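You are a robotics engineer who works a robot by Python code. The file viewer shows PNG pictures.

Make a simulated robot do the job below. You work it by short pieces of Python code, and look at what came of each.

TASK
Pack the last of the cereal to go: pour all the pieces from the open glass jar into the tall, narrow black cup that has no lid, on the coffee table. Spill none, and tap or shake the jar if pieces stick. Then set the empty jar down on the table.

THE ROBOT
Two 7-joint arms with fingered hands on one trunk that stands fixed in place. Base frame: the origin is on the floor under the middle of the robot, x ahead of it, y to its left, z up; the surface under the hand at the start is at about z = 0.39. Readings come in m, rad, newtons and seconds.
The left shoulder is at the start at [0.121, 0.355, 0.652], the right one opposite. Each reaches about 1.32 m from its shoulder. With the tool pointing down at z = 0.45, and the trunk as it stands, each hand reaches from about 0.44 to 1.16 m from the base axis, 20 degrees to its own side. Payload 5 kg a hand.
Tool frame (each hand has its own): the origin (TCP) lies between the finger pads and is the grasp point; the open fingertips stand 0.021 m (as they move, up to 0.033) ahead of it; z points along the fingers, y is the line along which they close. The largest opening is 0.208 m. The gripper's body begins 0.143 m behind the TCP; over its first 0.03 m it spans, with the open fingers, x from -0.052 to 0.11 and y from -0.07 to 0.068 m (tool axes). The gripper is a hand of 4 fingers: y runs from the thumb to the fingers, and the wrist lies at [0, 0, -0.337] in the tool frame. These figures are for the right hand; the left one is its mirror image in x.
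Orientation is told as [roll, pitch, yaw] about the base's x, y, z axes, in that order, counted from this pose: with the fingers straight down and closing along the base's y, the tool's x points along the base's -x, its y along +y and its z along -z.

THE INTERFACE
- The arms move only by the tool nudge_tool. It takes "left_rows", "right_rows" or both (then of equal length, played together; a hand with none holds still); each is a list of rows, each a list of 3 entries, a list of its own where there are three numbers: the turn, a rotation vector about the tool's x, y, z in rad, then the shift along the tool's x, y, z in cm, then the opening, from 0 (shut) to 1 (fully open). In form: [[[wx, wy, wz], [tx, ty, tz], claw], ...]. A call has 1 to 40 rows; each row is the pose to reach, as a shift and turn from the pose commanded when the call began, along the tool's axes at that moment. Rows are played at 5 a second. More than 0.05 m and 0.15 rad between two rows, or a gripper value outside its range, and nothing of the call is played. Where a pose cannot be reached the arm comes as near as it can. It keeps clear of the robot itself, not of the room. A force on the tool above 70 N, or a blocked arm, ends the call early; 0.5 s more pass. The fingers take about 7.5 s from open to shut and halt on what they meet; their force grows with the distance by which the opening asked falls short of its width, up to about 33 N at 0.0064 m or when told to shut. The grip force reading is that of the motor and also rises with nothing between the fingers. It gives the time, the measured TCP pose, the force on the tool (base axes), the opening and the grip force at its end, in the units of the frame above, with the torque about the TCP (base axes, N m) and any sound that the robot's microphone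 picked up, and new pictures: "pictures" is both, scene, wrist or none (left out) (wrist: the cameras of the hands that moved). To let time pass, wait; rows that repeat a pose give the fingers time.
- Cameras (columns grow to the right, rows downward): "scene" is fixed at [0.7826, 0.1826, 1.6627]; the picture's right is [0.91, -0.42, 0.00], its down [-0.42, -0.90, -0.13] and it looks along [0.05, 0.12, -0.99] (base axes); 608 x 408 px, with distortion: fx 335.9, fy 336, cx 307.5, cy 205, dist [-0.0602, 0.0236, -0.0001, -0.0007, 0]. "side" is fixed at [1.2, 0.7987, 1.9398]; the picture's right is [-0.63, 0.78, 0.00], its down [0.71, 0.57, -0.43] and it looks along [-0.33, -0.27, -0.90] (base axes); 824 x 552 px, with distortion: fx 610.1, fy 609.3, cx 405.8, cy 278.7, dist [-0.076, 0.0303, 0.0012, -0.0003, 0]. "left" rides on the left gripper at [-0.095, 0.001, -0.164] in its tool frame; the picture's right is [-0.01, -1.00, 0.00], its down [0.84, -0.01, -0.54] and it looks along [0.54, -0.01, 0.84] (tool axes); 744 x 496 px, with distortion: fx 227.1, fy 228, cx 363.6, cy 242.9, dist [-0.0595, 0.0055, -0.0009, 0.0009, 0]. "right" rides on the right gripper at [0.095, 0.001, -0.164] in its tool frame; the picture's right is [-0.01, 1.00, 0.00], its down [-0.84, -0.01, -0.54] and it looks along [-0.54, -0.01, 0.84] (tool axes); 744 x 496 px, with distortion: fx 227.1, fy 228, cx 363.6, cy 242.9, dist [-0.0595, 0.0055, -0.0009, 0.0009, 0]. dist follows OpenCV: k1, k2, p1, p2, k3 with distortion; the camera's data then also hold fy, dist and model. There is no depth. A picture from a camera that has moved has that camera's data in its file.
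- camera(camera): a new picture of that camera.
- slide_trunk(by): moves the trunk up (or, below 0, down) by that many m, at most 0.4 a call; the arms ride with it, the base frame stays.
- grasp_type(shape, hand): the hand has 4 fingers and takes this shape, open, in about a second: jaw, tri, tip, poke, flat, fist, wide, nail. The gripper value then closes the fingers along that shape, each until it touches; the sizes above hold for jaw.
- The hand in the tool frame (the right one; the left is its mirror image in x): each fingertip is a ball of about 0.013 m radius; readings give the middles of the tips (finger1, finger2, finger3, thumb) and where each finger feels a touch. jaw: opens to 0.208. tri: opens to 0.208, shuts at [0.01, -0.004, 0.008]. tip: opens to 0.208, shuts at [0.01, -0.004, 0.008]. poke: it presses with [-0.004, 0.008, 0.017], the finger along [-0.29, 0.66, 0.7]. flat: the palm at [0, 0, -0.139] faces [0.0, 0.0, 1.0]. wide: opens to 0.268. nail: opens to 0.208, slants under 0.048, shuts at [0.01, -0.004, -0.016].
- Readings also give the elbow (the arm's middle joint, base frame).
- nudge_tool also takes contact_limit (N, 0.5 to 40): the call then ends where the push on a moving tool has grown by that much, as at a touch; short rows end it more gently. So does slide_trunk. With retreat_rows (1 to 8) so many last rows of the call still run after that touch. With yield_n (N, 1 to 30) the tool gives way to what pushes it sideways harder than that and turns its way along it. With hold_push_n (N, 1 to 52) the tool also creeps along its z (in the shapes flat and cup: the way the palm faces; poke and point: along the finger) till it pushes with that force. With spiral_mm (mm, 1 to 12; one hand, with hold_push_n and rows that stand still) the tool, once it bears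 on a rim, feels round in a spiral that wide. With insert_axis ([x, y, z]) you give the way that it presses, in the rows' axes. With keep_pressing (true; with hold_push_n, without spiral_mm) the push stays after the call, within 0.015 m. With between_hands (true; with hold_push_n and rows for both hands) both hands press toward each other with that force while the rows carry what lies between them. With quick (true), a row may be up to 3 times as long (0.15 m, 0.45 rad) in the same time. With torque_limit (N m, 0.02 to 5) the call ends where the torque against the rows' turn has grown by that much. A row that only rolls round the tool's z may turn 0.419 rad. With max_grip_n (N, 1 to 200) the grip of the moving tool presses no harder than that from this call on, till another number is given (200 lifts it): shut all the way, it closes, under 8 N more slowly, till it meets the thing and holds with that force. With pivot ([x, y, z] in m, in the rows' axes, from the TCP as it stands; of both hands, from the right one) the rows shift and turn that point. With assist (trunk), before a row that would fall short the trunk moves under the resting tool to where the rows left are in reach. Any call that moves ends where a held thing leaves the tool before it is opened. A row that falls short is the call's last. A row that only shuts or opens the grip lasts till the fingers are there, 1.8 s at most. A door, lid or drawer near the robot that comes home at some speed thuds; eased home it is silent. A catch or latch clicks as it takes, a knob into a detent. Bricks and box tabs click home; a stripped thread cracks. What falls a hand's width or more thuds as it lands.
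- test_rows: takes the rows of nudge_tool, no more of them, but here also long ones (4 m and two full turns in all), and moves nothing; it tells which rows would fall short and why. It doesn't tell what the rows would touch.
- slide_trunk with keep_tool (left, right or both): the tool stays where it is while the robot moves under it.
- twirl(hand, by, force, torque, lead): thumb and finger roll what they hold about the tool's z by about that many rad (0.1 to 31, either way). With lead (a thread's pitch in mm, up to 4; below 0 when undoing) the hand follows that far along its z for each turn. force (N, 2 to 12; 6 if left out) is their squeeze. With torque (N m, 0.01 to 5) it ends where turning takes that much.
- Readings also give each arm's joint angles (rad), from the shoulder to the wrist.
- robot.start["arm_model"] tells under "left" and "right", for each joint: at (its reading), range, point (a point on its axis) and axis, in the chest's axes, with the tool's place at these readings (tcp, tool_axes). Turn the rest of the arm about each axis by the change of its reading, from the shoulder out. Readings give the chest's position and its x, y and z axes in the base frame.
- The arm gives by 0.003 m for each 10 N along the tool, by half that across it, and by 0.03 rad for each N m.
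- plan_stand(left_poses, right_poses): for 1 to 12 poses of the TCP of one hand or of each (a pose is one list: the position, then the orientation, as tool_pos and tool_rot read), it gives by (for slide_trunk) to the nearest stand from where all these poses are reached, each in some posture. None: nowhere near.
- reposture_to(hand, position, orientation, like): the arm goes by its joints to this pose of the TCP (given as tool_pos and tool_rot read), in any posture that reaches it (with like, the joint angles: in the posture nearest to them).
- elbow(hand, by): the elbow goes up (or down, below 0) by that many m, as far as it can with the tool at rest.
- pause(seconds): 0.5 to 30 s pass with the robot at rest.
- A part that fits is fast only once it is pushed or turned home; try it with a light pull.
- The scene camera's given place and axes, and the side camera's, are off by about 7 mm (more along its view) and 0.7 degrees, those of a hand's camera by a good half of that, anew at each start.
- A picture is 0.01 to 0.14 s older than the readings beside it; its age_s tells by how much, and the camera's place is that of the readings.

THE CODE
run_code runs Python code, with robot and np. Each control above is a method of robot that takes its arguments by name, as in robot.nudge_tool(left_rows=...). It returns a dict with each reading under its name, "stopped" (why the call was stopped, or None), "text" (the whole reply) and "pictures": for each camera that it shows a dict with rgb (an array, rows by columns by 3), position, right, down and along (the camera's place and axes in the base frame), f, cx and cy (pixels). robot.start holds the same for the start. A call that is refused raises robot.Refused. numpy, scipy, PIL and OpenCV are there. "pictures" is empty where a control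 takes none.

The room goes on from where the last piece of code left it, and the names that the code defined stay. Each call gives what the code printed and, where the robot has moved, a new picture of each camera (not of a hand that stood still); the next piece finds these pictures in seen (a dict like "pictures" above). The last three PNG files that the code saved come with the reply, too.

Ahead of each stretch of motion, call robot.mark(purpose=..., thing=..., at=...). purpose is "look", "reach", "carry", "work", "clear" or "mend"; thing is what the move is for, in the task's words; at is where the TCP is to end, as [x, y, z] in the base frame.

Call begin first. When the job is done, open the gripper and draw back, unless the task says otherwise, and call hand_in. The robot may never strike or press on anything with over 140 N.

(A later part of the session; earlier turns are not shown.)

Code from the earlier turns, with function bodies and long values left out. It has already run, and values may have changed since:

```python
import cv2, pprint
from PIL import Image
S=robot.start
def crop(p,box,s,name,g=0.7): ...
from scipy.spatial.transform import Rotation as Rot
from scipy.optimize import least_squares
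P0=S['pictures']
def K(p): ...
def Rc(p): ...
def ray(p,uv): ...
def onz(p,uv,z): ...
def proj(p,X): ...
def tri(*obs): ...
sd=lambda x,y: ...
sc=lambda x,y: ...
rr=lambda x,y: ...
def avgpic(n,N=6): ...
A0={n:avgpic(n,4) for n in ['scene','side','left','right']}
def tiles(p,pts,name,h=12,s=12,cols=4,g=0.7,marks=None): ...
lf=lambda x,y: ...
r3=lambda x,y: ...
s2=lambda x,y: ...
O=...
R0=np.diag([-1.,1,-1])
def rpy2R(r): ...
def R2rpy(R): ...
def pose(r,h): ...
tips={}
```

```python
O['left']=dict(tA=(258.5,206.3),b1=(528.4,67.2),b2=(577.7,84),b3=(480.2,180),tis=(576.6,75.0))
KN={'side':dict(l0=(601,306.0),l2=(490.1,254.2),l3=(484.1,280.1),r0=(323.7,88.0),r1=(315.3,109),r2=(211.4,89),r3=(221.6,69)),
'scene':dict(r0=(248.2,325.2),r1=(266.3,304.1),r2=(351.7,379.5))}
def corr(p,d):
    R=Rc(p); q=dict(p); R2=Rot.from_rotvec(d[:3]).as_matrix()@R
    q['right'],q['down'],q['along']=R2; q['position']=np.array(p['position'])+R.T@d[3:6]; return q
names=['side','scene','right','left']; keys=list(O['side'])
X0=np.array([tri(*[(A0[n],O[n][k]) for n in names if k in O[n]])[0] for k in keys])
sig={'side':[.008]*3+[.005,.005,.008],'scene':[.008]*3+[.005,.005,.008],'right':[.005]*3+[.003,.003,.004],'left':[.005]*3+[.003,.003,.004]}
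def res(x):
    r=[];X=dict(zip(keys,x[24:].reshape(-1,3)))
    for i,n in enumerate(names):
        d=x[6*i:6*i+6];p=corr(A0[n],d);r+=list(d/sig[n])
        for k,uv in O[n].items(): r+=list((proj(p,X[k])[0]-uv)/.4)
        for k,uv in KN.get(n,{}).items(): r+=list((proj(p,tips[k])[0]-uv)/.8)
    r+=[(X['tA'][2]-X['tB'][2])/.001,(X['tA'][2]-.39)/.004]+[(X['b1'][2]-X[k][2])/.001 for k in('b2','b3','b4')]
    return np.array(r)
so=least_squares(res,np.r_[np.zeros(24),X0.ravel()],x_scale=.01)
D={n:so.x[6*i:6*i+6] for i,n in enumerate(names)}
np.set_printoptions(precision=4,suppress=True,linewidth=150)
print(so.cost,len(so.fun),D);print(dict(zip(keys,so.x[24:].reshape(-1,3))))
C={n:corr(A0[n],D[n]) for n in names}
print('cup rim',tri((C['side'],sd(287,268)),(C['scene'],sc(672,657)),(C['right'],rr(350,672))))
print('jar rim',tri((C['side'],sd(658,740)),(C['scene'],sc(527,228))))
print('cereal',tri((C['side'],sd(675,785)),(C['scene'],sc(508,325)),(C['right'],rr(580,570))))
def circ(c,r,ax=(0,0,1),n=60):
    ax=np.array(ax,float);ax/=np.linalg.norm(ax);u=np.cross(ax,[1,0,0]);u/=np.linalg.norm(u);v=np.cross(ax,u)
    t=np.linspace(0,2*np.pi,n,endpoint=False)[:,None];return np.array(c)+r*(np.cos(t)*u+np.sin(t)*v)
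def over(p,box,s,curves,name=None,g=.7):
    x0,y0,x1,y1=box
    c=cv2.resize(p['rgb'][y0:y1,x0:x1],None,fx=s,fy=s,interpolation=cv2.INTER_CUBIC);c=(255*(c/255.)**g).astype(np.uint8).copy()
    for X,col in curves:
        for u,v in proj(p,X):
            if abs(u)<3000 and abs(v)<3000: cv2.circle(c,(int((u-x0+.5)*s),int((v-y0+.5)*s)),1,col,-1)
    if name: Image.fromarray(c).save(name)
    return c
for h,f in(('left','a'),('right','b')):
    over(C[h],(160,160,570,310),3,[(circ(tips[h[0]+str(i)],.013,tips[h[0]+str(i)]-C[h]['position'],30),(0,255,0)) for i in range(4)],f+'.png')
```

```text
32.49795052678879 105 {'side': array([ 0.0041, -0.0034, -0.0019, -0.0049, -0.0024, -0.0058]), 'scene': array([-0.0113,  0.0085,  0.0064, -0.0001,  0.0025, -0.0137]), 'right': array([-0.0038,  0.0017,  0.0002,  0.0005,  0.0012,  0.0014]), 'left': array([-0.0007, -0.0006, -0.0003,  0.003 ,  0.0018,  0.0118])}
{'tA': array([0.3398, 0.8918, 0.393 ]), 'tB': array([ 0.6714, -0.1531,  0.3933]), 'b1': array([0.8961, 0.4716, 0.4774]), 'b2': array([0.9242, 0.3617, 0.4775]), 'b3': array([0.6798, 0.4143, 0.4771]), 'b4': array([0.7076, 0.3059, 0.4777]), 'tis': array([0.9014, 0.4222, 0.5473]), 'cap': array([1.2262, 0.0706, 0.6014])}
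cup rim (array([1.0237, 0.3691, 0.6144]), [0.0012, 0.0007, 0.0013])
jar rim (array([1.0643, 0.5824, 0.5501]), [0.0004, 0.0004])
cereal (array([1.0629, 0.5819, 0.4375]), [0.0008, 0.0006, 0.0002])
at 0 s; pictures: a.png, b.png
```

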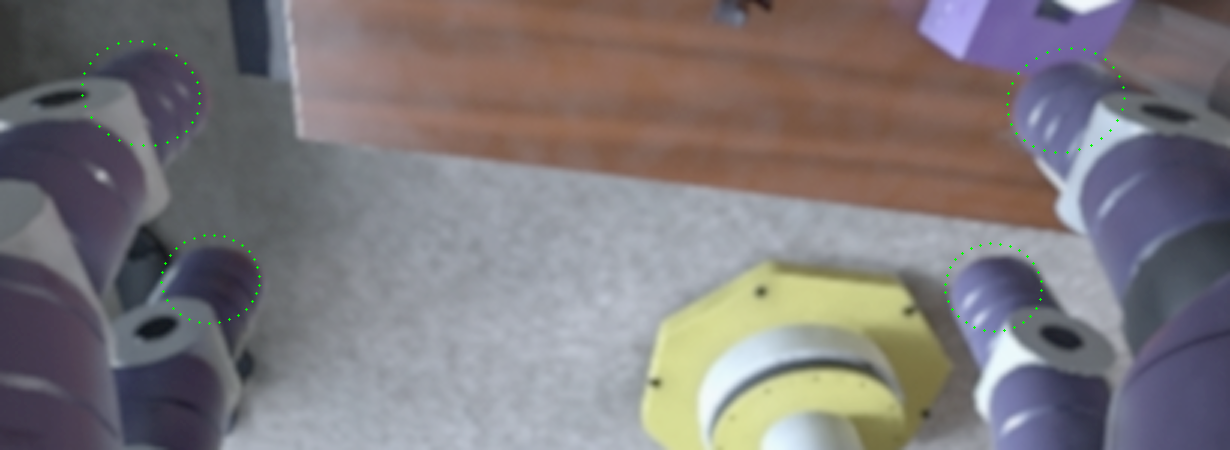

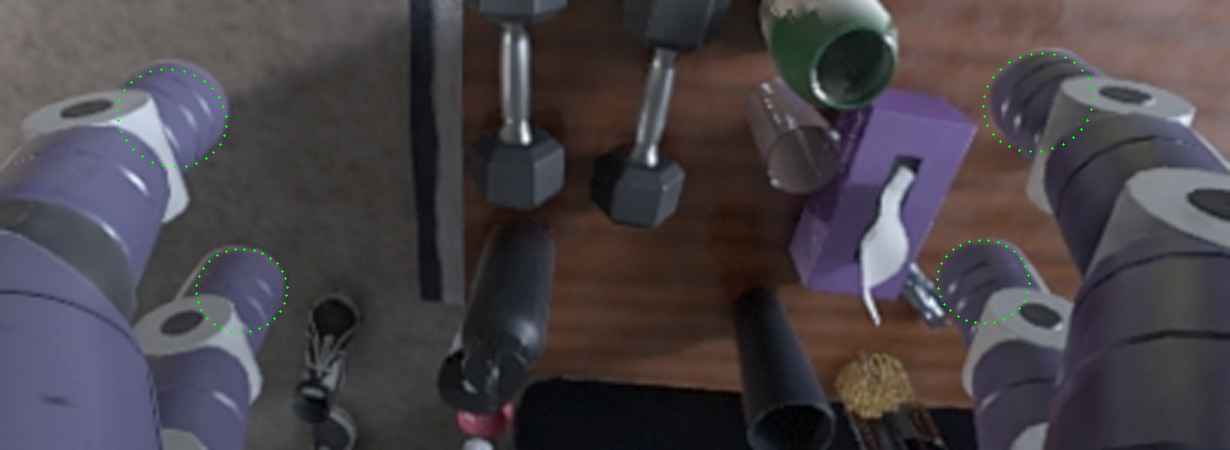

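```python
offs={'left':[((141,93),(5,9)),((211,279),(3,11)),((1066,100),(5,9)),((994,287),(3,12))],'right':[((172,117),(1,-6)),((241,290),(-1,-3)),((1039,102),(3,-3)),((985,281),(2,-1))]}
for h in offs:
    KN[h]={}
    for i in range(4):
        k=h[0]+str(i);uv=proj(C[h],tips[k])[0]
        j=np.argmin([np.linalg.norm(np.array(c)/3+160-uv) for c,o in offs[h]])
        KN[h][k]=uv+np.array(offs[h][j][1])/3
so=least_squares(res,so.x,x_scale=.01)
D={n:so.x[6*i:6*i+6] for i,n in enumerate(names)}
print(so.cost,len(so.fun),D);XL=dict(zip(keys,so.x[24:].reshape(-1,3)));print(XL)
C={n:corr(A0[n],D[n]) for n in names}
for n in names: print(n,{k:(proj(C[n],XL[k])[0]-uv).round(1) for k,uv in O[n].items()})
print('cup rim',tri((C['side'],sd(287,268)),(C['scene'],sc(672,657)),(C['right'],rr(350,672))))
print('jar rim',tri((C['side'],sd(658,740)),(C['scene'],sc(527,228))))
print('cereal',tri((C['side'],sd(675,785)),(C['scene'],sc(508,325)),(C['right'],rr(580,570))))
print('clip ends',tri((C['side'],sd(805,380)),(C['scene'],sc(250,628)),(C['left'],lf(465,192))),tri((C['side'],sd(920,590)),(C['scene'],sc(250,400)),(C['left'],lf(392,48))))
print('lid',tri((C['side'],(485.8,456.2)),(C['scene'],(271,95.2))))
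print('clip2',tri((C['side'],s2(700,300)),(C['scene'],(229,164)),(C['left'],lf(205,485))))
cup=tri((C['side'],sd(287,268)),(C['scene'],sc(672,657)),(C['right'],rr(350,672)))[0]
jar=tri((C['side'],sd(658,740)),(C['scene'],sc(527,228)))[0]
G=(0,255,0);Y=(0,255,255)
cv=[(circ(cup,.047),G),(circ([*cup[:2],.393],.034),Y),(circ(jar,.05),G),(circ([*jar[:2],.393],.05),Y)]
over(C['side'],(260,320,440,500),6,cv,'a.png');over(C['scene'],(290,85,390,205),8,cv,'b.png');over(C['right'],(390,240,500,340),9,cv,'c.png',g=.55);
```

```text
37.32742866618599 121 {'side': array([ 0.0064, -0.0027, -0.0017, -0.004 , -0.0048, -0.0074]), 'scene': array([-0.012 ,  0.0072,  0.007 , -0.0011,  0.0028, -0.0142]), 'right': array([-0.0046,  0.0019,  0.0014,  0.0002,  0.0022,  0.0021]), 'left': array([ 0.0018, -0.0018, -0.0015,  0.0015, -0.0013,  0.0119])}
{'tA': array([0.3398, 0.8929, 0.3907]), 'tB': array([ 0.6726, -0.1538,  0.391 ]), 'b1': array([0.897 , 0.4722, 0.4756]), 'b2': array([0.9252, 0.3622, 0.4758]), 'b3': array([0.6806, 0.4148, 0.4753]), 'b4': array([0.7083, 0.3062, 0.4759]), 'tis': array([0.9024, 0.4228, 0.5457]), 'cap': array([1.2276, 0.0707, 0.6008])}
side {'tA': array([0.2, 0. ]), 'tB': array([0.1, 0.2]), 'b1': array([ 0.3, -0.1]), 'b2': array([-0.2, -0.4]), 'b3': array([ 0.2, -0.4]), 'b4': array([-0.1,  0.3]), 'tis': array([-0.4,  0.9]), 'cap': array([-0., -0.])}
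scene {'tA': array([ 0.1, -0. ]), 'tB': array([ 0. , -0.2]), 'b1': array([ 0.1, -0.3]), 'b2': array([-0.2, -0.2]), 'b3': array([-0.2,  0.7]), 'b4': array([-0.4,  0.3]), 'tis': array([ 0.3, -0.6]), 'cap': array([0.2, 0.1])}
right {'tA': array([-0. ,  0.2]), 'tB': array([-0.3, -0.2]), 'b1': array([ 0. , -0.8]), 'b2': array([-0. , -0.4]), 'b3': array([-0. ,  0.6]), 'tis': array([0.2, 0.4]), 'cap': array([ 0.2, -0. ])}
left {'tA': array([0.1, 0.3]), 'b1': array([ 0.3, -0.2]), 'b2': array([-0.1, -0.4]), 'b3': array([-0.1, -0.4]), 'tis': array([-0.,  1.])}
cup rim (array([1.0247, 0.3694, 0.6135]), [0.0011, 0.0006, 0.0013])
jar rim (array([1.0653, 0.5832, 0.5494]), [0.0004, 0.0004])
cereal (array([1.0641, 0.5828, 0.4357]), [0.0008, 0.0007, 0.0002])
clip ends (array([0.8928, 0.5081, 0.3992]), [0.0033, 0.0017, 0.0022]) (array([0.9349, 0.6072, 0.4094]), [0.0009, 0.0043, 0.0046])
lid (array([0.8981, 0.8077, 0.4144]), [0.0001, 0.0001])
clip2 (array([0.643 , 0.593 , 0.4831]), [0.0019, 0.0012, 0.0011])
at 0 s; pictures: a.png, b.png, c.png
```

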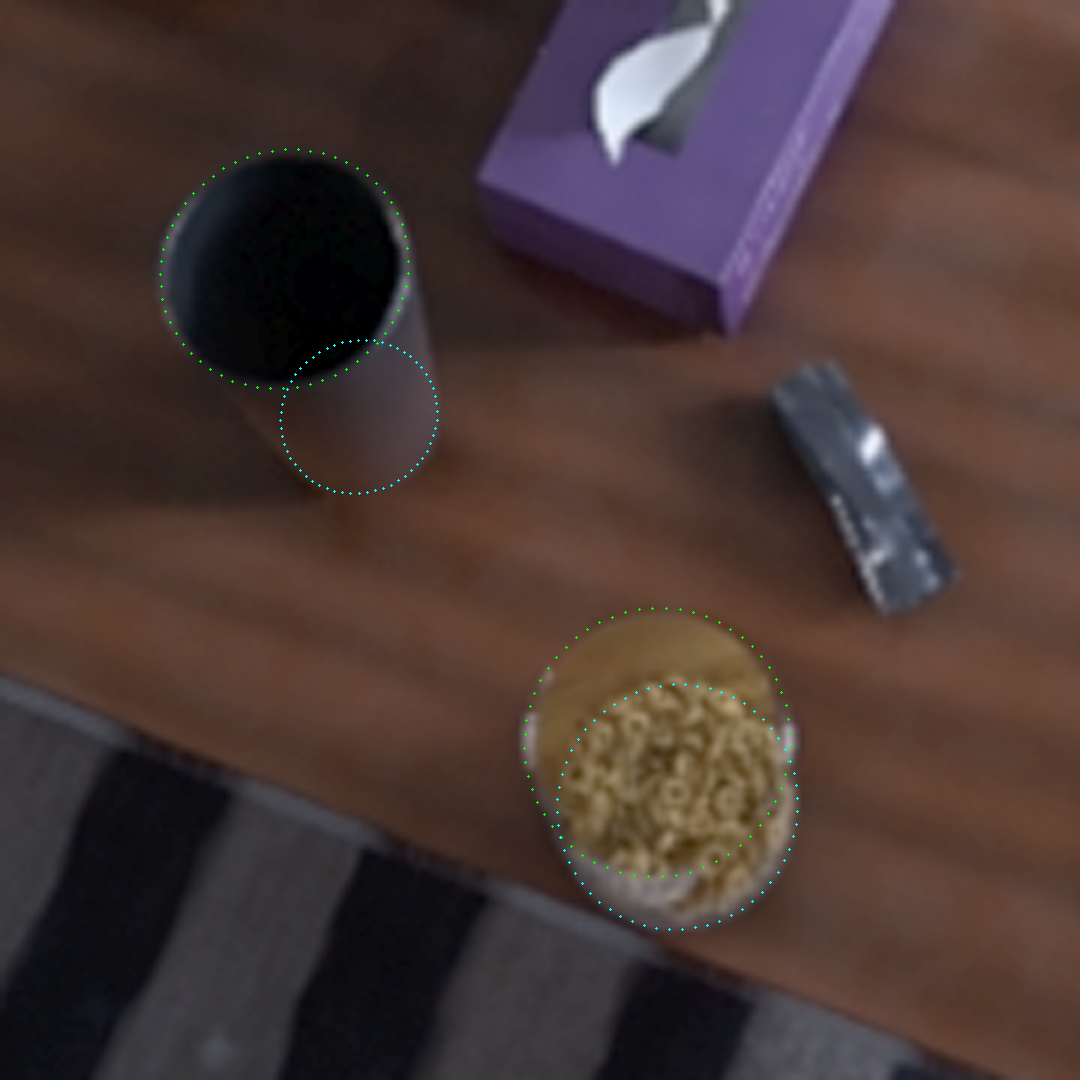

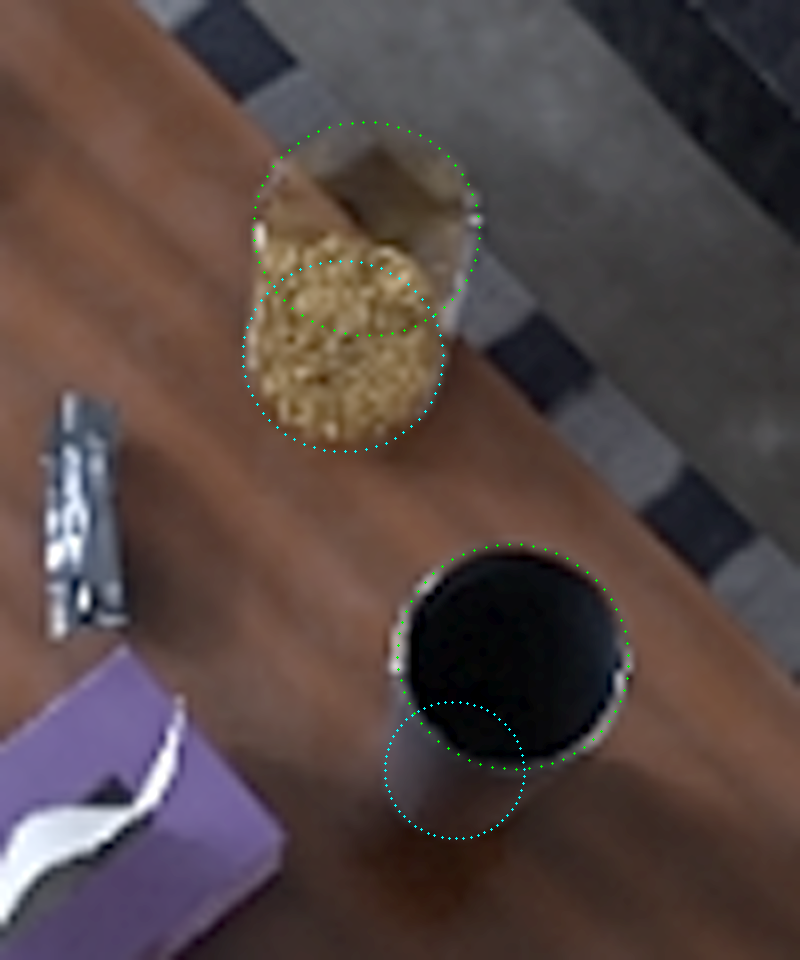

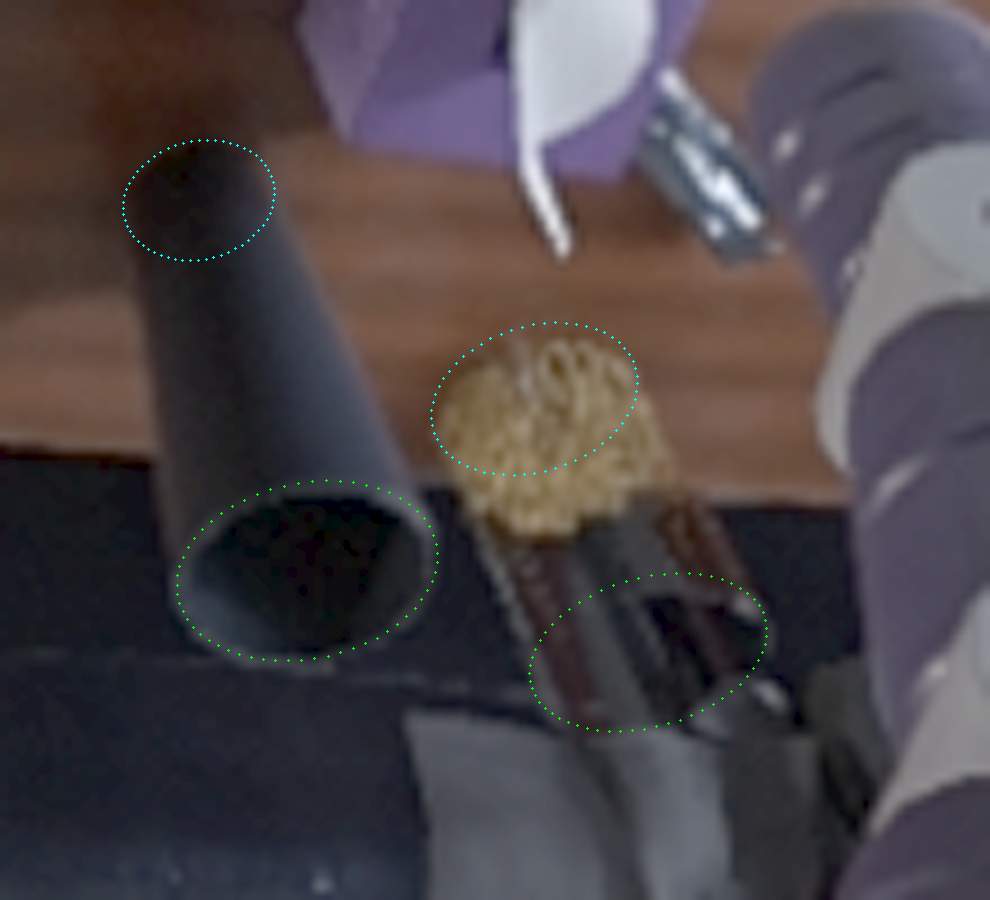

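```python
from scipy.spatial.transform import Slerp
rad=np.radians
def Rz(a): return Rot.from_euler('z',a,degrees=True).as_matrix()
def Rx(a): return Rot.from_euler('x',a,degrees=True).as_matrix()
def Ry(a): return Rot.from_euler('y',a,degrees=True).as_matrix()
def graspR(psi,pit): return Rz(psi)@Ry(-(90-pit))@R0
AM=S['arm_model']['left'];CH=np.array(S['chest axes']).T;CP=np.array(S['chest position'])
def fk(q):
    R=np.eye(3);t=np.zeros(3);pts=[]
    for i in range(7):
        p=np.array(AM['point'][i]);a=np.array(AM['axis'][i]);pts.append(R@p+t)
        Ri=Rot.from_rotvec(a/np.linalg.norm(a)*(q[i]-AM['at'][i])).as_matrix()
        t=t+R@(p-Ri@p);R=R@Ri
    return CP+CH@(R@np.array(AM['tcp'])+t),CH@R@np.array(AM['tool_axes']).T,CP+np.array(pts)@CH.T
lo,hi=np.array(AM['range']).T
def ik(p,R,q0):
    def f(q):
        a,b,_=fk(q);return np.r_[(a-p)*100,Rot.from_matrix(b@R.T).as_rotvec()*30,(q-q0)*.1]
    return least_squares(f,np.clip(q0,lo+1e-4,hi-1e-4),bounds=(lo,hi)).x
cmd=[np.array(S['left_tool_pos']),rpy2R([0,0,.428])]
def rows_of(poses,claws):
    p0,Rr=cmd
    if np.isscalar(claws): claws=[claws]*len(poses)
    return [[Rot.from_matrix(Rr.T@R).as_rotvec().tolist(),(100*Rr.T@(p-p0)).tolist(),float(c)] for (p,R),c in zip(poses,claws)]
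def slerp(Ra,Rb,s): return Ra@Rot.from_rotvec(s*Rot.from_matrix(Ra.T@Rb).as_rotvec()).as_matrix()
ZT=.391
Rg=graspR(-25,20);pg=np.array([1.065,.583,ZT+.062]);print(Rg)
HJ=.161
def pourpose(th,gam=-22,beta=0,d=-.01,dz=0.):
    Rj=Rz(gam)@Rx(th);u=Rz(gam)@np.array([0,-1,0.])
    lip=cup+u*d+[0,0,dz]
    return lip+Rj@np.array([0,.05,-(HJ-.062)]),Rj@Rz(beta)@Rg
way=[tuple(cmd),(pg-.11*Rg[:,2],Rg),(pg,Rg),(pg+[0,0,.08],Rg)]+[pourpose(t,dz=.02) for t in(60,90,110,130,150)]
q=np.array(S['left_joint angles']);allp=[]
for a,b in zip(way[:-1],way[1:]):
    for s in np.linspace(0,1,13)[1:]:
        q=ik(a[0]+(b[0]-a[0])*s,slerp(a[1],b[1],s),q)
    for s in(.25,.5,.75,1): allp.append((a[0]+(b[0]-a[0])*s,slerp(a[1],b[1],s)))
    p,R,pts=fk(q);print(q.round(2),'tcp',p.round(3),'elbow',pts[3].round(2),'wrist',pts[5].round(2))
print(robot.test_rows(left_rows=rows_of(allp,.7))['text'])
print('vase',tri((C['side'],(357.2,223.2)),(C['scene'],(273.5,258.5)),(C['right'],(444.3,182.7))))
```

```text
[[-0.31    0.4226  0.8517]
 [ 0.1445  0.9063 -0.3971]
 [-0.9397  0.     -0.342 ]]
[-0.57  1.74  0.82  1.72 -0.78  0.22 -2.34] tcp [0.971 0.627 0.491] elbow [0.23 0.85 0.69] wrist [0.68 0.76 0.61]
[-0.91  1.94  1.09  1.55 -0.57  0.15 -2.51] tcp [1.065 0.583 0.453] elbow [0.33 0.82 0.68] wrist [0.78 0.72 0.57]
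[-0.64  1.96  0.89  1.56 -0.64  0.2  -2.35] tcp [1.065 0.583 0.533] elbow [0.33 0.82 0.74] wrist [0.78 0.72 0.65]
[-0.14  2.46  0.29  1.66 -1.14  0.12 -2.38] tcp [1.07  0.481 0.627] elbow [0.37 0.67 0.97] wrist [0.79 0.56 0.8 ]
[-0.14  2.43  0.46  1.8  -2.31  0.5  -1.68] tcp [1.066 0.47  0.684] elbow [0.36 0.68 0.97] wrist [0.76 0.47 0.82]
[-0.14  2.49  0.48  1.9  -2.58  0.73 -1.68] tcp [1.057 0.449 0.714] elbow [0.37 0.65 0.98] wrist [0.73 0.41 0.8 ]
[-0.17  2.57  0.48  1.97 -2.78  0.97 -1.73] tcp [1.045 0.419 0.735] elbow [0.39 0.62 1.  ] wrist [0.71 0.37 0.76]
[-0.26  2.57  0.6   2.02 -2.86  1.2  -2.03] tcp [1.03  0.381 0.75 ] elbow [0.42 0.62 0.97] wrist [0.7  0.32 0.74]
left hand would fall short: row 17, 30, 31, 32 (row 17: joint 2 at its end (1 is at the shoulder); short by 0.007 m and 0.052 rad; another posture of the arm reaches the last pose; with assist the robot looks for a place from which the rows are in reach)
left fingertips at the last pose, as now bent (base frame): [[1.055, 0.27, 0.772], [1.046, 0.295, 0.824], [1.023, 0.502, 0.718], [1.032, 0.477, 0.666]]
vase (array([0.6663, 0.2095, 0.5937]), [0.0015, 0.0013, 0.0008])
at 0 s; pictures: scene, side
```

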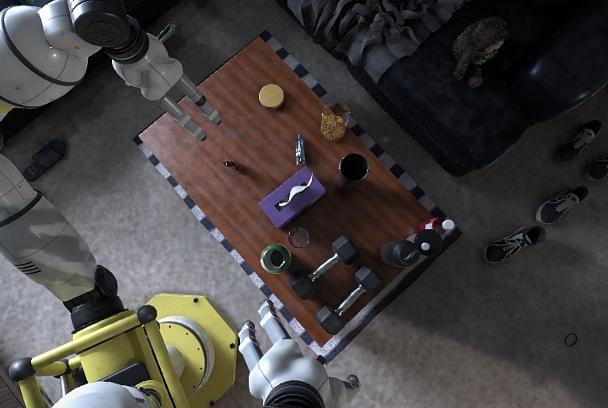

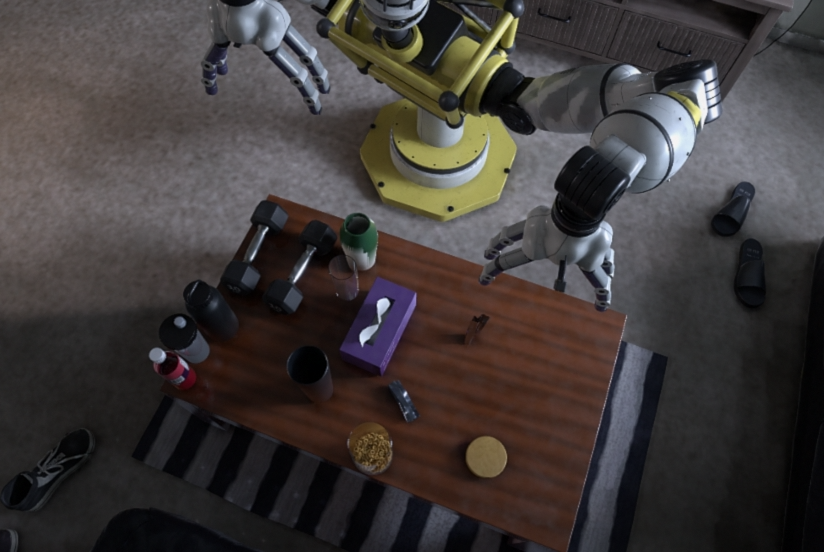

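```python
def plan(psi,pit,a,gam,sign=1,verbose=False,thmax=150):
    Rg=graspR(psi,pit);beta=a-psi
    def pp(th,dz=.02):
        Rj=Rz(gam)@Rx(th);u=Rz(gam)@np.array([0,-1,0.])
        return cup-.01*u+[0,0,dz]+Rj@np.array([0,.05,-(HJ-.062)]),Rj@Rz(beta)@Rg
    way=[tuple(cmd),(pg-.11*Rg[:,2],Rg),(pg,Rg),(pg+[0,0,.08],Rg)]+[pp(t) for t in(60,90,110,130,thmax)]
    q=np.array(S['left_joint angles']);allp=[];Q=[]
    for A,B in zip(way[:-1],way[1:]):
        for s in(.25,.5,.75,1):
            allp.append((A[0]+(B[0]-A[0])*s,slerp(A[1],B[1],s)));q=ik(*allp[-1],q);Q.append(q)
        if verbose: p,R,pts=fk(q);print(q.round(2),'tcp',p.round(3),'elbow',pts[3].round(2),'wrist',pts[5].round(2))
    t=robot.test_rows(left_rows=rows_of(allp,.7))['text'].split('\n')[0]
    Q=np.array(Q)
    print(psi,pit,a,gam,'|q6 min %.2f'%Q[:,5].min(),'pour q6 %.2f'%Q[19,5],'end',Q[-1].round(1),'travel %.1f'%np.abs(np.diff(Q[11:],axis=0)).sum(),t[:110])
for psi,pit in[(-25,22),(-10,22)]:
  for a in(-30,-45,-60):
    for gam in(-22,0,25): plan(psi,pit,a,gam)
```

```text
-25 22 -30 -22 |q6 min 0.17 pour q6 0.55 end [-0.3  2.6  0.7  2.  -2.9  1.3 -2.1] travel 6.7 left hand would fall short: row 32 (row 32: joint 2, 5 at its end (1 is at the shoulder); short by 0.005 m and
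-25 22 -30 0 |q6 min 0.03 pour q6 1.02 end [-0.7  2.6  1.2  1.8 -2.9  1.8 -2.5] travel 10.2 left hand would fall short: row 32 (row 32: joint 2, 5 at its end (1 is at the shoulder); short by 0.009 m and
-25 22 -30 25 |q6 min 0.17 pour q6 1.73 end [-0.8  2.6  1.3  1.8 -2.9  2.  -2.6] travel 10.1 left hand would fall short: row 14, 15, 16, 17, 18, 19, 20, 21, 22, 23, 24, 25, 26, 27, 28, 29, 30, 31, 32 (ro
-25 22 -45 -22 |q6 min 0.17 pour q6 0.77 end [-0.5  2.6  1.   1.9 -2.7  1.6 -2.4] travel 7.4 every row is in reach
-25 22 -45 0 |q6 min 0.17 pour q6 1.13 end [-0.9  2.6  1.4  1.8 -2.9  1.9 -2.7] travel 8.8 left hand would fall short: row 27, 28, 29, 30, 31, 32 (row 27: joint 2 at its end (1 is at the shoulder); sho
-25 22 -45 25 |q6 min 0.16 pour q6 1.80 end [-0.9  2.6  1.4  1.7 -2.9  2.  -2.7] travel 11.3 left hand would fall short: row 21, 22, 23, 24, 25, 26, 27, 28, 29, 30, 31, 32 (row 21: joint 2, 6 at its end 
-25 22 -60 -22 |q6 min 0.17 pour q6 1.22 end [-0.9  2.6  1.5  1.8 -2.9  1.9 -2.9] travel 9.4 left hand would fall short: row 30, 31, 32 (row 30: joint 2 at its end (1 is at the shoulder); short by 0.003 
-25 22 -60 0 |q6 min 0.17 pour q6 1.44 end [-0.9  2.6  1.5  1.7 -2.9  2.  -2.9] travel 8.1 left hand would fall short: row 23, 24, 25, 26, 27, 28, 29, 30, 31, 32 (row 23: joint 2 at its end (1 is at th
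-25 22 -60 25 |q6 min 0.17 pour q6 1.96 end [-0.8  2.6  1.4  1.6 -2.7  2.  -2.7] travel 9.3 left hand would fall short: row 20, 21, 22, 23, 24, 25, 26, 27, 28, 29, 30, 31, 32 (row 20: joint 2 at its end
-10 22 -30 -22 |q6 min -0.14 pour q6 0.47 end [-0.3  2.6  0.7  2.  -2.9  1.3 -2.1] travel 9.7 left hand would fall short: row 16, 17, 18, 19, 20, 21, 22, 23, 24, 25, 26, 27, 32 (row 16: joint 2, 5 at its 
-10 22 -30 0 |q6 min 0.22 pour q6 1.02 end [-0.7  2.6  1.2  1.8 -2.9  1.8 -2.5] travel 8.7 left hand would fall short: row 32 (row 32: joint 2, 5 at its end (1 is at the shoulder); short by 0.009 m and
-10 22 -30 25 |q6 min 0.27 pour q6 1.73 end [-0.8  2.6  1.3  1.8 -2.9  2.  -2.6] travel 9.5 left hand would fall short: row 23, 24, 25, 26, 27, 28, 29, 30, 31, 32 (row 23: joint 2, 6 at its end (1 is at
-10 22 -45 -22 |q6 min -0.45 pour q6 0.72 end [-0.5  2.6  1.   1.9 -2.7  1.6 -2.4] travel 12.0 left hand would fall short: row 15, 16, 17, 18, 19, 20, 21, 22, 23, 24, 25, 26, 27, 28, 29, 30, 31, 32 (row 15
-10 22 -45 0 |q6 min 0.09 pour q6 1.13 end [-0.9  2.6  1.4  1.8 -2.9  1.9 -2.7] travel 11.6 left hand would fall short: row 14, 15, 16, 17, 18, 19, 20, 21, 22, 23, 24, 25, 26, 27, 28, 29, 30, 31, 32 (ro
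-10 22 -45 25 |q6 min 0.23 pour q6 1.80 end [-0.9  2.6  1.4  1.7 -2.9  2.  -2.7] travel 10.9 left hand would fall short: row 21, 22, 23, 24, 25, 26, 27, 28, 29, 30, 31, 32 (row 21: joint 2, 6 at its end 
-10 22 -60 -22 |q6 min -0.73 pour q6 -0.03 end [-0.9  2.6  1.5  1.8 -2.9  1.9 -2.9] travel 15.4 left hand would fall short: row 15, 16, 17, 18, 19, 20, 21, 22, 23, 24, 25, 26, 27, 28, 29, 30, 31, 32 (row 15
-10 22 -60 0 |q6 min 0.27 pour q6 1.44 end [-0.9  2.6  1.5  1.7 -2.9  2.  -2.9] travel 10.6 left hand would fall short: row 23, 24, 25, 26, 27, 28, 29, 30, 31, 32 (row 23: joint 2 at its end (1 is at th
-10 22 -60 25 |q6 min 0.27 pour q6 1.96 end [-0.8  2.6  1.4  1.6 -2.7  2.  -2.7] travel 10.2 left hand would fall short: row 20, 21, 22, 23, 24, 25, 26, 27, 28, 29, 30, 31, 32 (row 20: joint 2 at its end
at 0 s; pictures: scene, side
```

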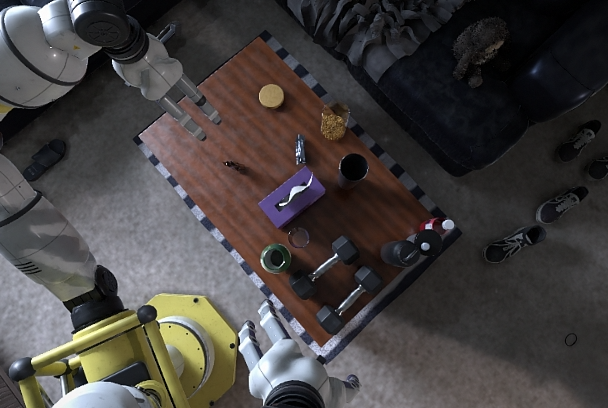

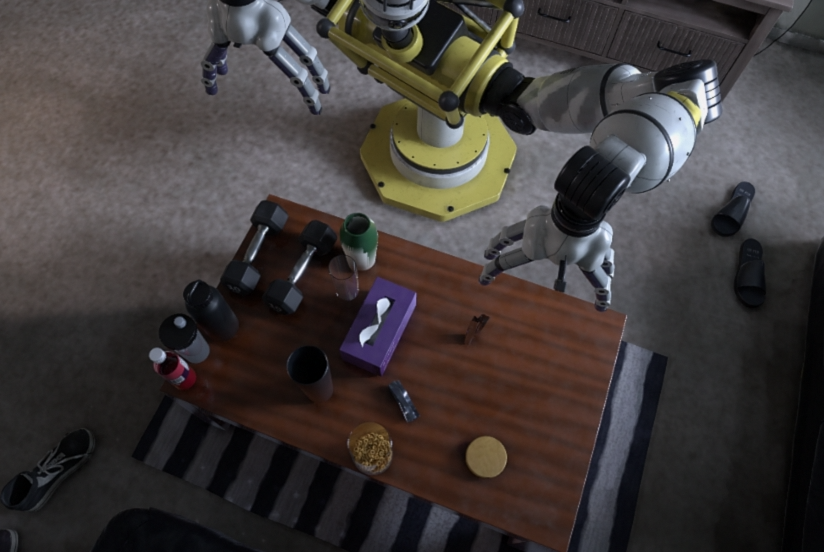

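```python
for psi,pit in[(-35,20),(-42,18)]:
  for a in(-30,-40,-50):
    for gam in(-22,-35,-50): plan(psi,pit,a,gam,thmax=155)
plan(-35,20,-40,-35,verbose=True,thmax=165)
```

```text
-35 20 -30 -22 |q6 min 0.16 pour q6 0.43 end [-0.3  2.6  0.7  2.  -2.9  1.3 -2.2] travel 8.9 left hand would fall short: row 32 (row 32: joint 2, 5 at its end (1 is at the shoulder); short by 0.011 m and
-35 20 -30 -35 |q6 min 0.42 pour q6 0.52 end [-1.1  2.1  1.7  2.  -2.9  1.  -3. ] travel 8.9 left hand would fall short: row 30, 31, 32 (row 30: joint 5 at its end (1 is at the shoulder); short by 0.01 m
-35 20 -30 -50 |q6 min 0.17 pour q6 0.50 end [-1.1  2.   1.7  2.  -2.9  0.6 -3. ] travel 13.1 left hand would fall short: row 15, 16, 17, 18, 19, 20, 21, 22, 23, 29, 31, 32 (row 15: joint 1, 7 at its end 
-35 20 -40 -22 |q6 min 0.42 pour q6 0.54 end [-0.5  2.6  0.8  2.  -2.8  1.5 -2.4] travel 8.0 every row is in reach
-35 20 -40 -35 |q6 min 0.42 pour q6 1.17 end [-0.3  2.6  0.6  2.  -2.9  1.2 -2.2] travel 10.6 left hand would fall short: row 32 (row 32: joint 2, 5 at its end (1 is at the shoulder); short by 0.008 m and
-35 20 -40 -50 |q6 min 0.36 pour q6 0.68 end [-1.   2.1  1.6  2.  -2.9  0.9 -3. ] travel 14.2 left hand would fall short: row 15, 16, 17, 18, 19, 20, 21, 22, 23, 24, 25, 30, 32 (row 15: joint 1, 7 at its 
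-35 20 -50 -22 |q6 min 0.42 pour q6 0.78 end [-0.6  2.6  1.1  1.9 -2.8  1.7 -2.6] travel 8.3 every row is in reach
-35 20 -50 -35 |q6 min 0.42 pour q6 1.13 end [-0.6  2.4  1.1  2.  -2.9  1.4 -2.6] travel 9.4 left hand would fall short: row 16, 17, 18, 19 (row 16: joint 1, 7 at its end (1 is at the shoulder); short by
-35 20 -50 -50 |q6 min 0.42 pour q6 0.84 end [-0.4  2.3  0.9  2.  -2.9  1.1 -2.6] travel 12.7 left hand would fall short: row 15, 16, 17, 18, 19, 20, 21, 22, 23, 24, 25, 26, 31, 32 (row 15: joint 1, 7 at 
-42 18 -30 -22 |q6 min 0.54 pour q6 0.68 end [-0.3  2.6  0.6  2.  -2.9  1.3 -2.2] travel 7.0 left hand would fall short: row 32 (row 32: joint 2, 5 at its end (1 is at the shoulder); short by 0.006 m and
-42 18 -30 -35 |q6 min 0.62 pour q6 0.65 end [-1.1  2.1  1.7  2.  -2.9  1.  -3. ] travel 7.4 left hand would fall short: row 30, 31, 32 (row 30: joint 5 at its end (1 is at the shoulder); short by 0.003 
-42 18 -30 -50 |q6 min 0.08 pour q6 0.51 end [-1.1  2.   1.7  2.  -2.9  0.6 -3. ] travel 12.5 left hand would fall short: row 15, 16, 17, 18, 19, 20, 21, 22, 23, 24, 25, 29, 32 (row 15: joint 1, 7 at its 
-42 18 -40 -22 |q6 min 0.62 pour q6 0.80 end [-0.4  2.6  0.8  2.  -2.7  1.4 -2.4] travel 7.0 every row is in reach
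-42 18 -40 -35 |q6 min 0.62 pour q6 1.07 end [-0.2  2.6  0.6  2.  -2.9  1.1 -2.2] travel 9.9 left hand would fall short: row 16, 17, 32 (row 16: joint 1, 7 at its end (1 is at the shoulder); short by 0.0
-42 18 -40 -50 |q6 min 0.28 pour q6 0.69 end [-1.   2.1  1.6  2.  -2.9  0.9 -3. ] travel 13.2 left hand would fall short: row 14, 15, 16, 17, 18, 19, 20, 21, 22, 23, 24, 25, 26, 30, 32 (row 14: joint 1, 7
-42 18 -50 -22 |q6 min 0.62 pour q6 0.96 end [-0.6  2.6  1.1  1.9 -2.7  1.7 -2.6] travel 7.6 every row is in reach
-42 18 -50 -35 |q6 min 0.62 pour q6 1.06 end [-0.5  2.4  1.   2.  -2.8  1.4 -2.6] travel 9.1 left hand would fall short: row 16, 17, 18, 19, 20, 21 (row 16: joint 1, 7 at its end (1 is at the shoulder); 
-42 18 -50 -50 |q6 min 0.41 pour q6 0.86 end [-0.6  2.2  1.1  2.  -2.9  1.1 -2.7] travel 12.8 left hand would fall short: row 14, 15, 16, 17, 18, 19, 20, 21, 22, 23, 24, 25, 26, 27, 28, 31 (row 14: joint 
[-0.7   1.79  0.93  1.52 -0.27  0.49 -2.89] tcp [0.98  0.642 0.491] elbow [0.26 0.85 0.69] wrist [0.72 0.82 0.61]
[-0.93  1.98  1.08  1.39 -0.13  0.42 -3.  ] tcp [1.065 0.583 0.453] elbow [0.35 0.81 0.69] wrist [0.81 0.76 0.57]
[-0.73  1.99  0.96  1.4  -0.23  0.45 -2.83] tcp [1.065 0.583 0.533] elbow [0.34 0.81 0.73] wrist [0.81 0.76 0.65]
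[-1.15  2.29  2.04  1.24 -1.53  1.23 -3.  ] tcp [1.094 0.468 0.627] elbow [0.48 0.72 0.67] wrist [0.9  0.61 0.86]
[-1.07  2.24  1.94  1.54 -1.95  1.17 -2.94] tcp [1.087 0.459 0.684] elbow [0.46 0.73 0.69] wrist [0.82 0.5  0.89]
[-1.05  2.23  1.87  1.73 -2.27  1.18 -2.89] tcp [1.074 0.44  0.714] elbow [0.46 0.74 0.7 ] wrist [0.77 0.43 0.87]
[-1.06  2.23  1.79  1.9  -2.62  1.23 -2.87] tcp [1.056 0.413 0.735] elbow [0.46 0.74 0.69] wrist [0.73 0.37 0.82]
[-0.3   2.57  0.67  2.05 -2.86  1.29 -2.33] tcp [1.014 0.355 0.753] elbow [0.43 0.61 0.96] wrist [0.68 0.29 0.73]
-35 20 -40 -35 |q6 min 0.42 pour q6 1.17 end [-0.3  2.6  0.7  2.  -2.9  1.3 -2.3] travel 10.8 left hand would fall short: row 31, 32 (row 31: joint 2, 5 at its end (1 is at the shoulder); short by 0.011 m
at 0 s; pictures: scene, side
```

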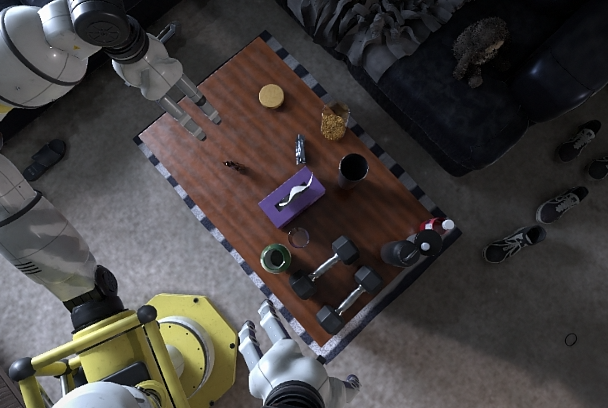

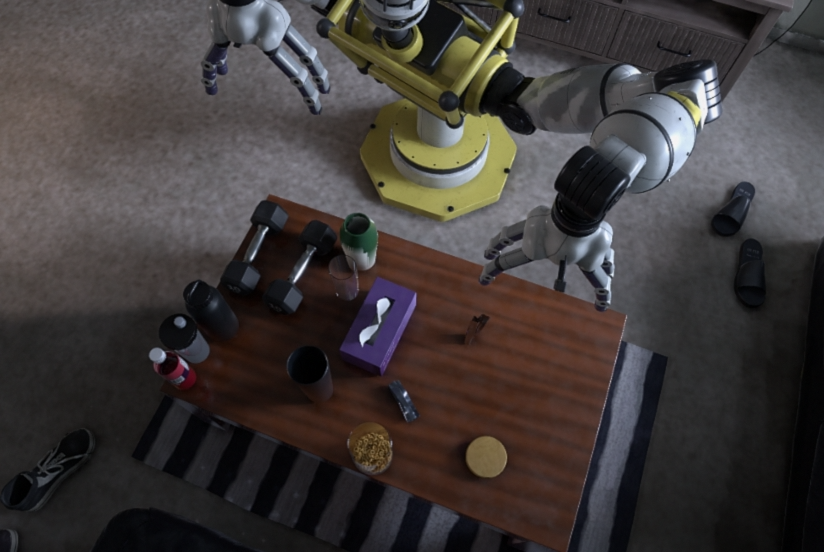

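```python
PSI,PIT,AA,GAM=-38,18,-40,-22
Rg=graspR(PSI,PIT);pg=np.array([1.065,.583,ZT+.062])
def ease(n):
    t=np.arange(1,n+1)/n;return t*t*(3-2*t)
def bez(P,s):
    P=[np.array(p,float) for p in P]
    while len(P)>1: P=[a+(b-a)*s for a,b in zip(P[:-1],P[1:])]
    return P[0]
LOG=[]
def go(poses,claws,quiet=False,**kw):
    r=robot.nudge_tool(left_rows=rows_of(poses,claws),**kw)
    if r['stopped']: cmd[:]=pose(r,'left')
    else: cmd[:]=[np.array(poses[-1][0]),poses[-1][1]]
    LOG.append(r)
    if not quiet or r['stopped']: print(r['text'])
    p,R=pose(r,'left');print('err',(p-poses[-1][0]).round(4),Rot.from_matrix(R@poses[-1][1].T).as_rotvec().round(3))
    return r
pre=pg-.11*Rg[:,2]
p0,Ra=cmd;n=20
ps=[(bez([p0,p0+[.1,.03,-.08],pre-.12*Rg[:,2]+[0,0,.03],pre],s),slerp(Ra,Rg,s)) for s in ease(n)]
cl=np.linspace(1,.7,n+1)[1:]
t=robot.test_rows(left_rows=rows_of(ps+[(pg,Rg)],.7))['text'];print(t)
if 'every row' in t:
    robot.mark(purpose='reach',thing='open glass jar',at=pg.tolist())
    r=go(ps,cl)
```

```text
every row is in reach
left fingertips at the last pose, as now bent (base frame): [[1.151, 0.665, 0.478], [1.136, 0.676, 0.423], [0.992, 0.492, 0.423], [1.006, 0.481, 0.478]]
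time: 4.7
left_tool_pos: [0.9829, 0.6478, 0.4884]
left_tool_rot: [0.009, -1.254, -0.673]
left_ft_force: [-1.0, 0.0, -0.3]
left_moment: [-0.02, 0.04, -0.01]
left_width: 0.1474
left_grasp_force: 0.1
left_shape: jaw
left_fingertips: [[-0.0293, 0.0865, 0.0084], [0.029, 0.0861, 0.0093], [0.0289, -0.0862, 0.0089], [-0.0291, -0.085, 0.008]]
left_joint angles: [-0.855, 1.798, 1.084, 1.449, -0.199, 0.579, -3.007]
left_elbow: [0.2659, 0.8458, 0.6805]
right_tool_pos: [0.6746, -0.0005, 0.9623]
right_tool_rot: [0.004, -0.009, 0.428]
right_ft_force: [-0.3, 0.2, 0.0]
right_moment: [-0.01, 0.0, 0.02]
right_width: 0.2081
right_grasp_force: 0.0
right_shape: jaw
right_fingertips: [[0.0291, 0.1157, 0.0095], [-0.0288, 0.1164, 0.009], [-0.0286, -0.1155, 0.0086], [0.0287, -0.1172, 0.0082]]
right_joint angles: [2.965, 0.012, -1.819, 0.873, -0.654, 2.007, 2.096]
right_elbow: [0.4142, -0.3246, 1.0654]
left joints allow a turn about the tool's z of: [0.0, -6.283]
trunk travel left (down, up): [-0.038, 0.583]
chest position: [0.1029, 0.0004, 0.6586]
chest axes: [[0.913, 0.0001, -0.4081], [-0.0001, 1.0, 0.0], [0.4081, 0.0001, 0.913]]
err [0.0003 0.0004 0.0014] [ 0.004  0.    -0.001]
at 5 s; pictures: scene, left, side
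```

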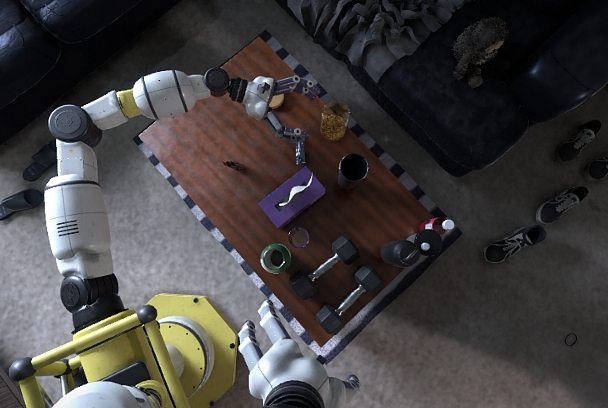

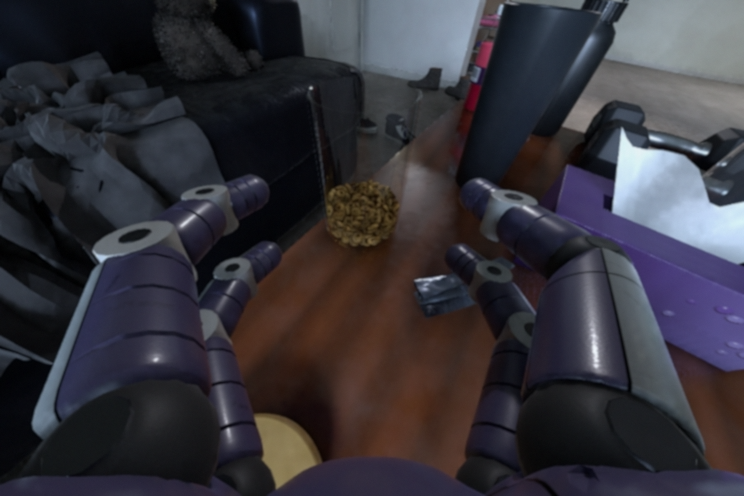

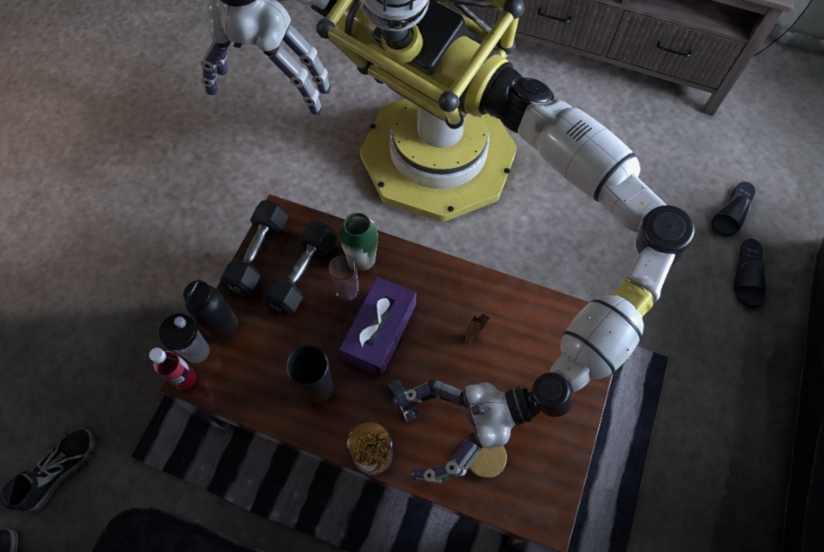

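```python
A1={n:avgpic(n,4) for n in ['scene','side','left']};r1=r
C1={n:corr(A1[n],D[n]) for n in A1}
def tipsof(r,h='left'):
    p,R=pose(r,h);return p+np.array(r[h+'_fingertips'])@R.T
T1=tipsof(r1)
def tipc(T,p): return [(circ(t,.013,t-p['position'],30),(255,0,0)) for t in T]
cv=[(circ(cup,.047),G),(circ([*cup[:2],ZT],.033),Y),(circ([1.065,.583,ZT+HJ],.05),G),(circ([1.065,.583,ZT],.05),Y),(np.array(list(XL.values())),(255,0,0))]
over(C1['left'],(220,0,640,290),3,cv+tipc(T1,C1['left']),'a.png',g=.5)
over(C1['left'],(290,50,440,260),5,[],'b.png',g=.45)
Image.fromarray(np.hstack([over(C1['side'],(380,370,500,490),6,tipc(T1,C1['side'])),over(C1['scene'],(260,65,340,145),9,tipc(T1,C1['scene']))])).save('c.png')
print(tri((C1['left'],(422,296)),(C['side'],sd(920,590))),onz(C1['left'],(426,317),ZT),tri((C1['left'],(415,279)),(C['side'],sd(955,575))))
```

```text
(array([0.9336, 0.6072, 0.4079]), [0.0011, 0.0011]) [0.9173 0.6116 0.391 ] (array([0.9331, 0.6249, 0.4614]), [0.0042, 0.0042])
at 5 s; pictures: a.png, b.png, c.png
```

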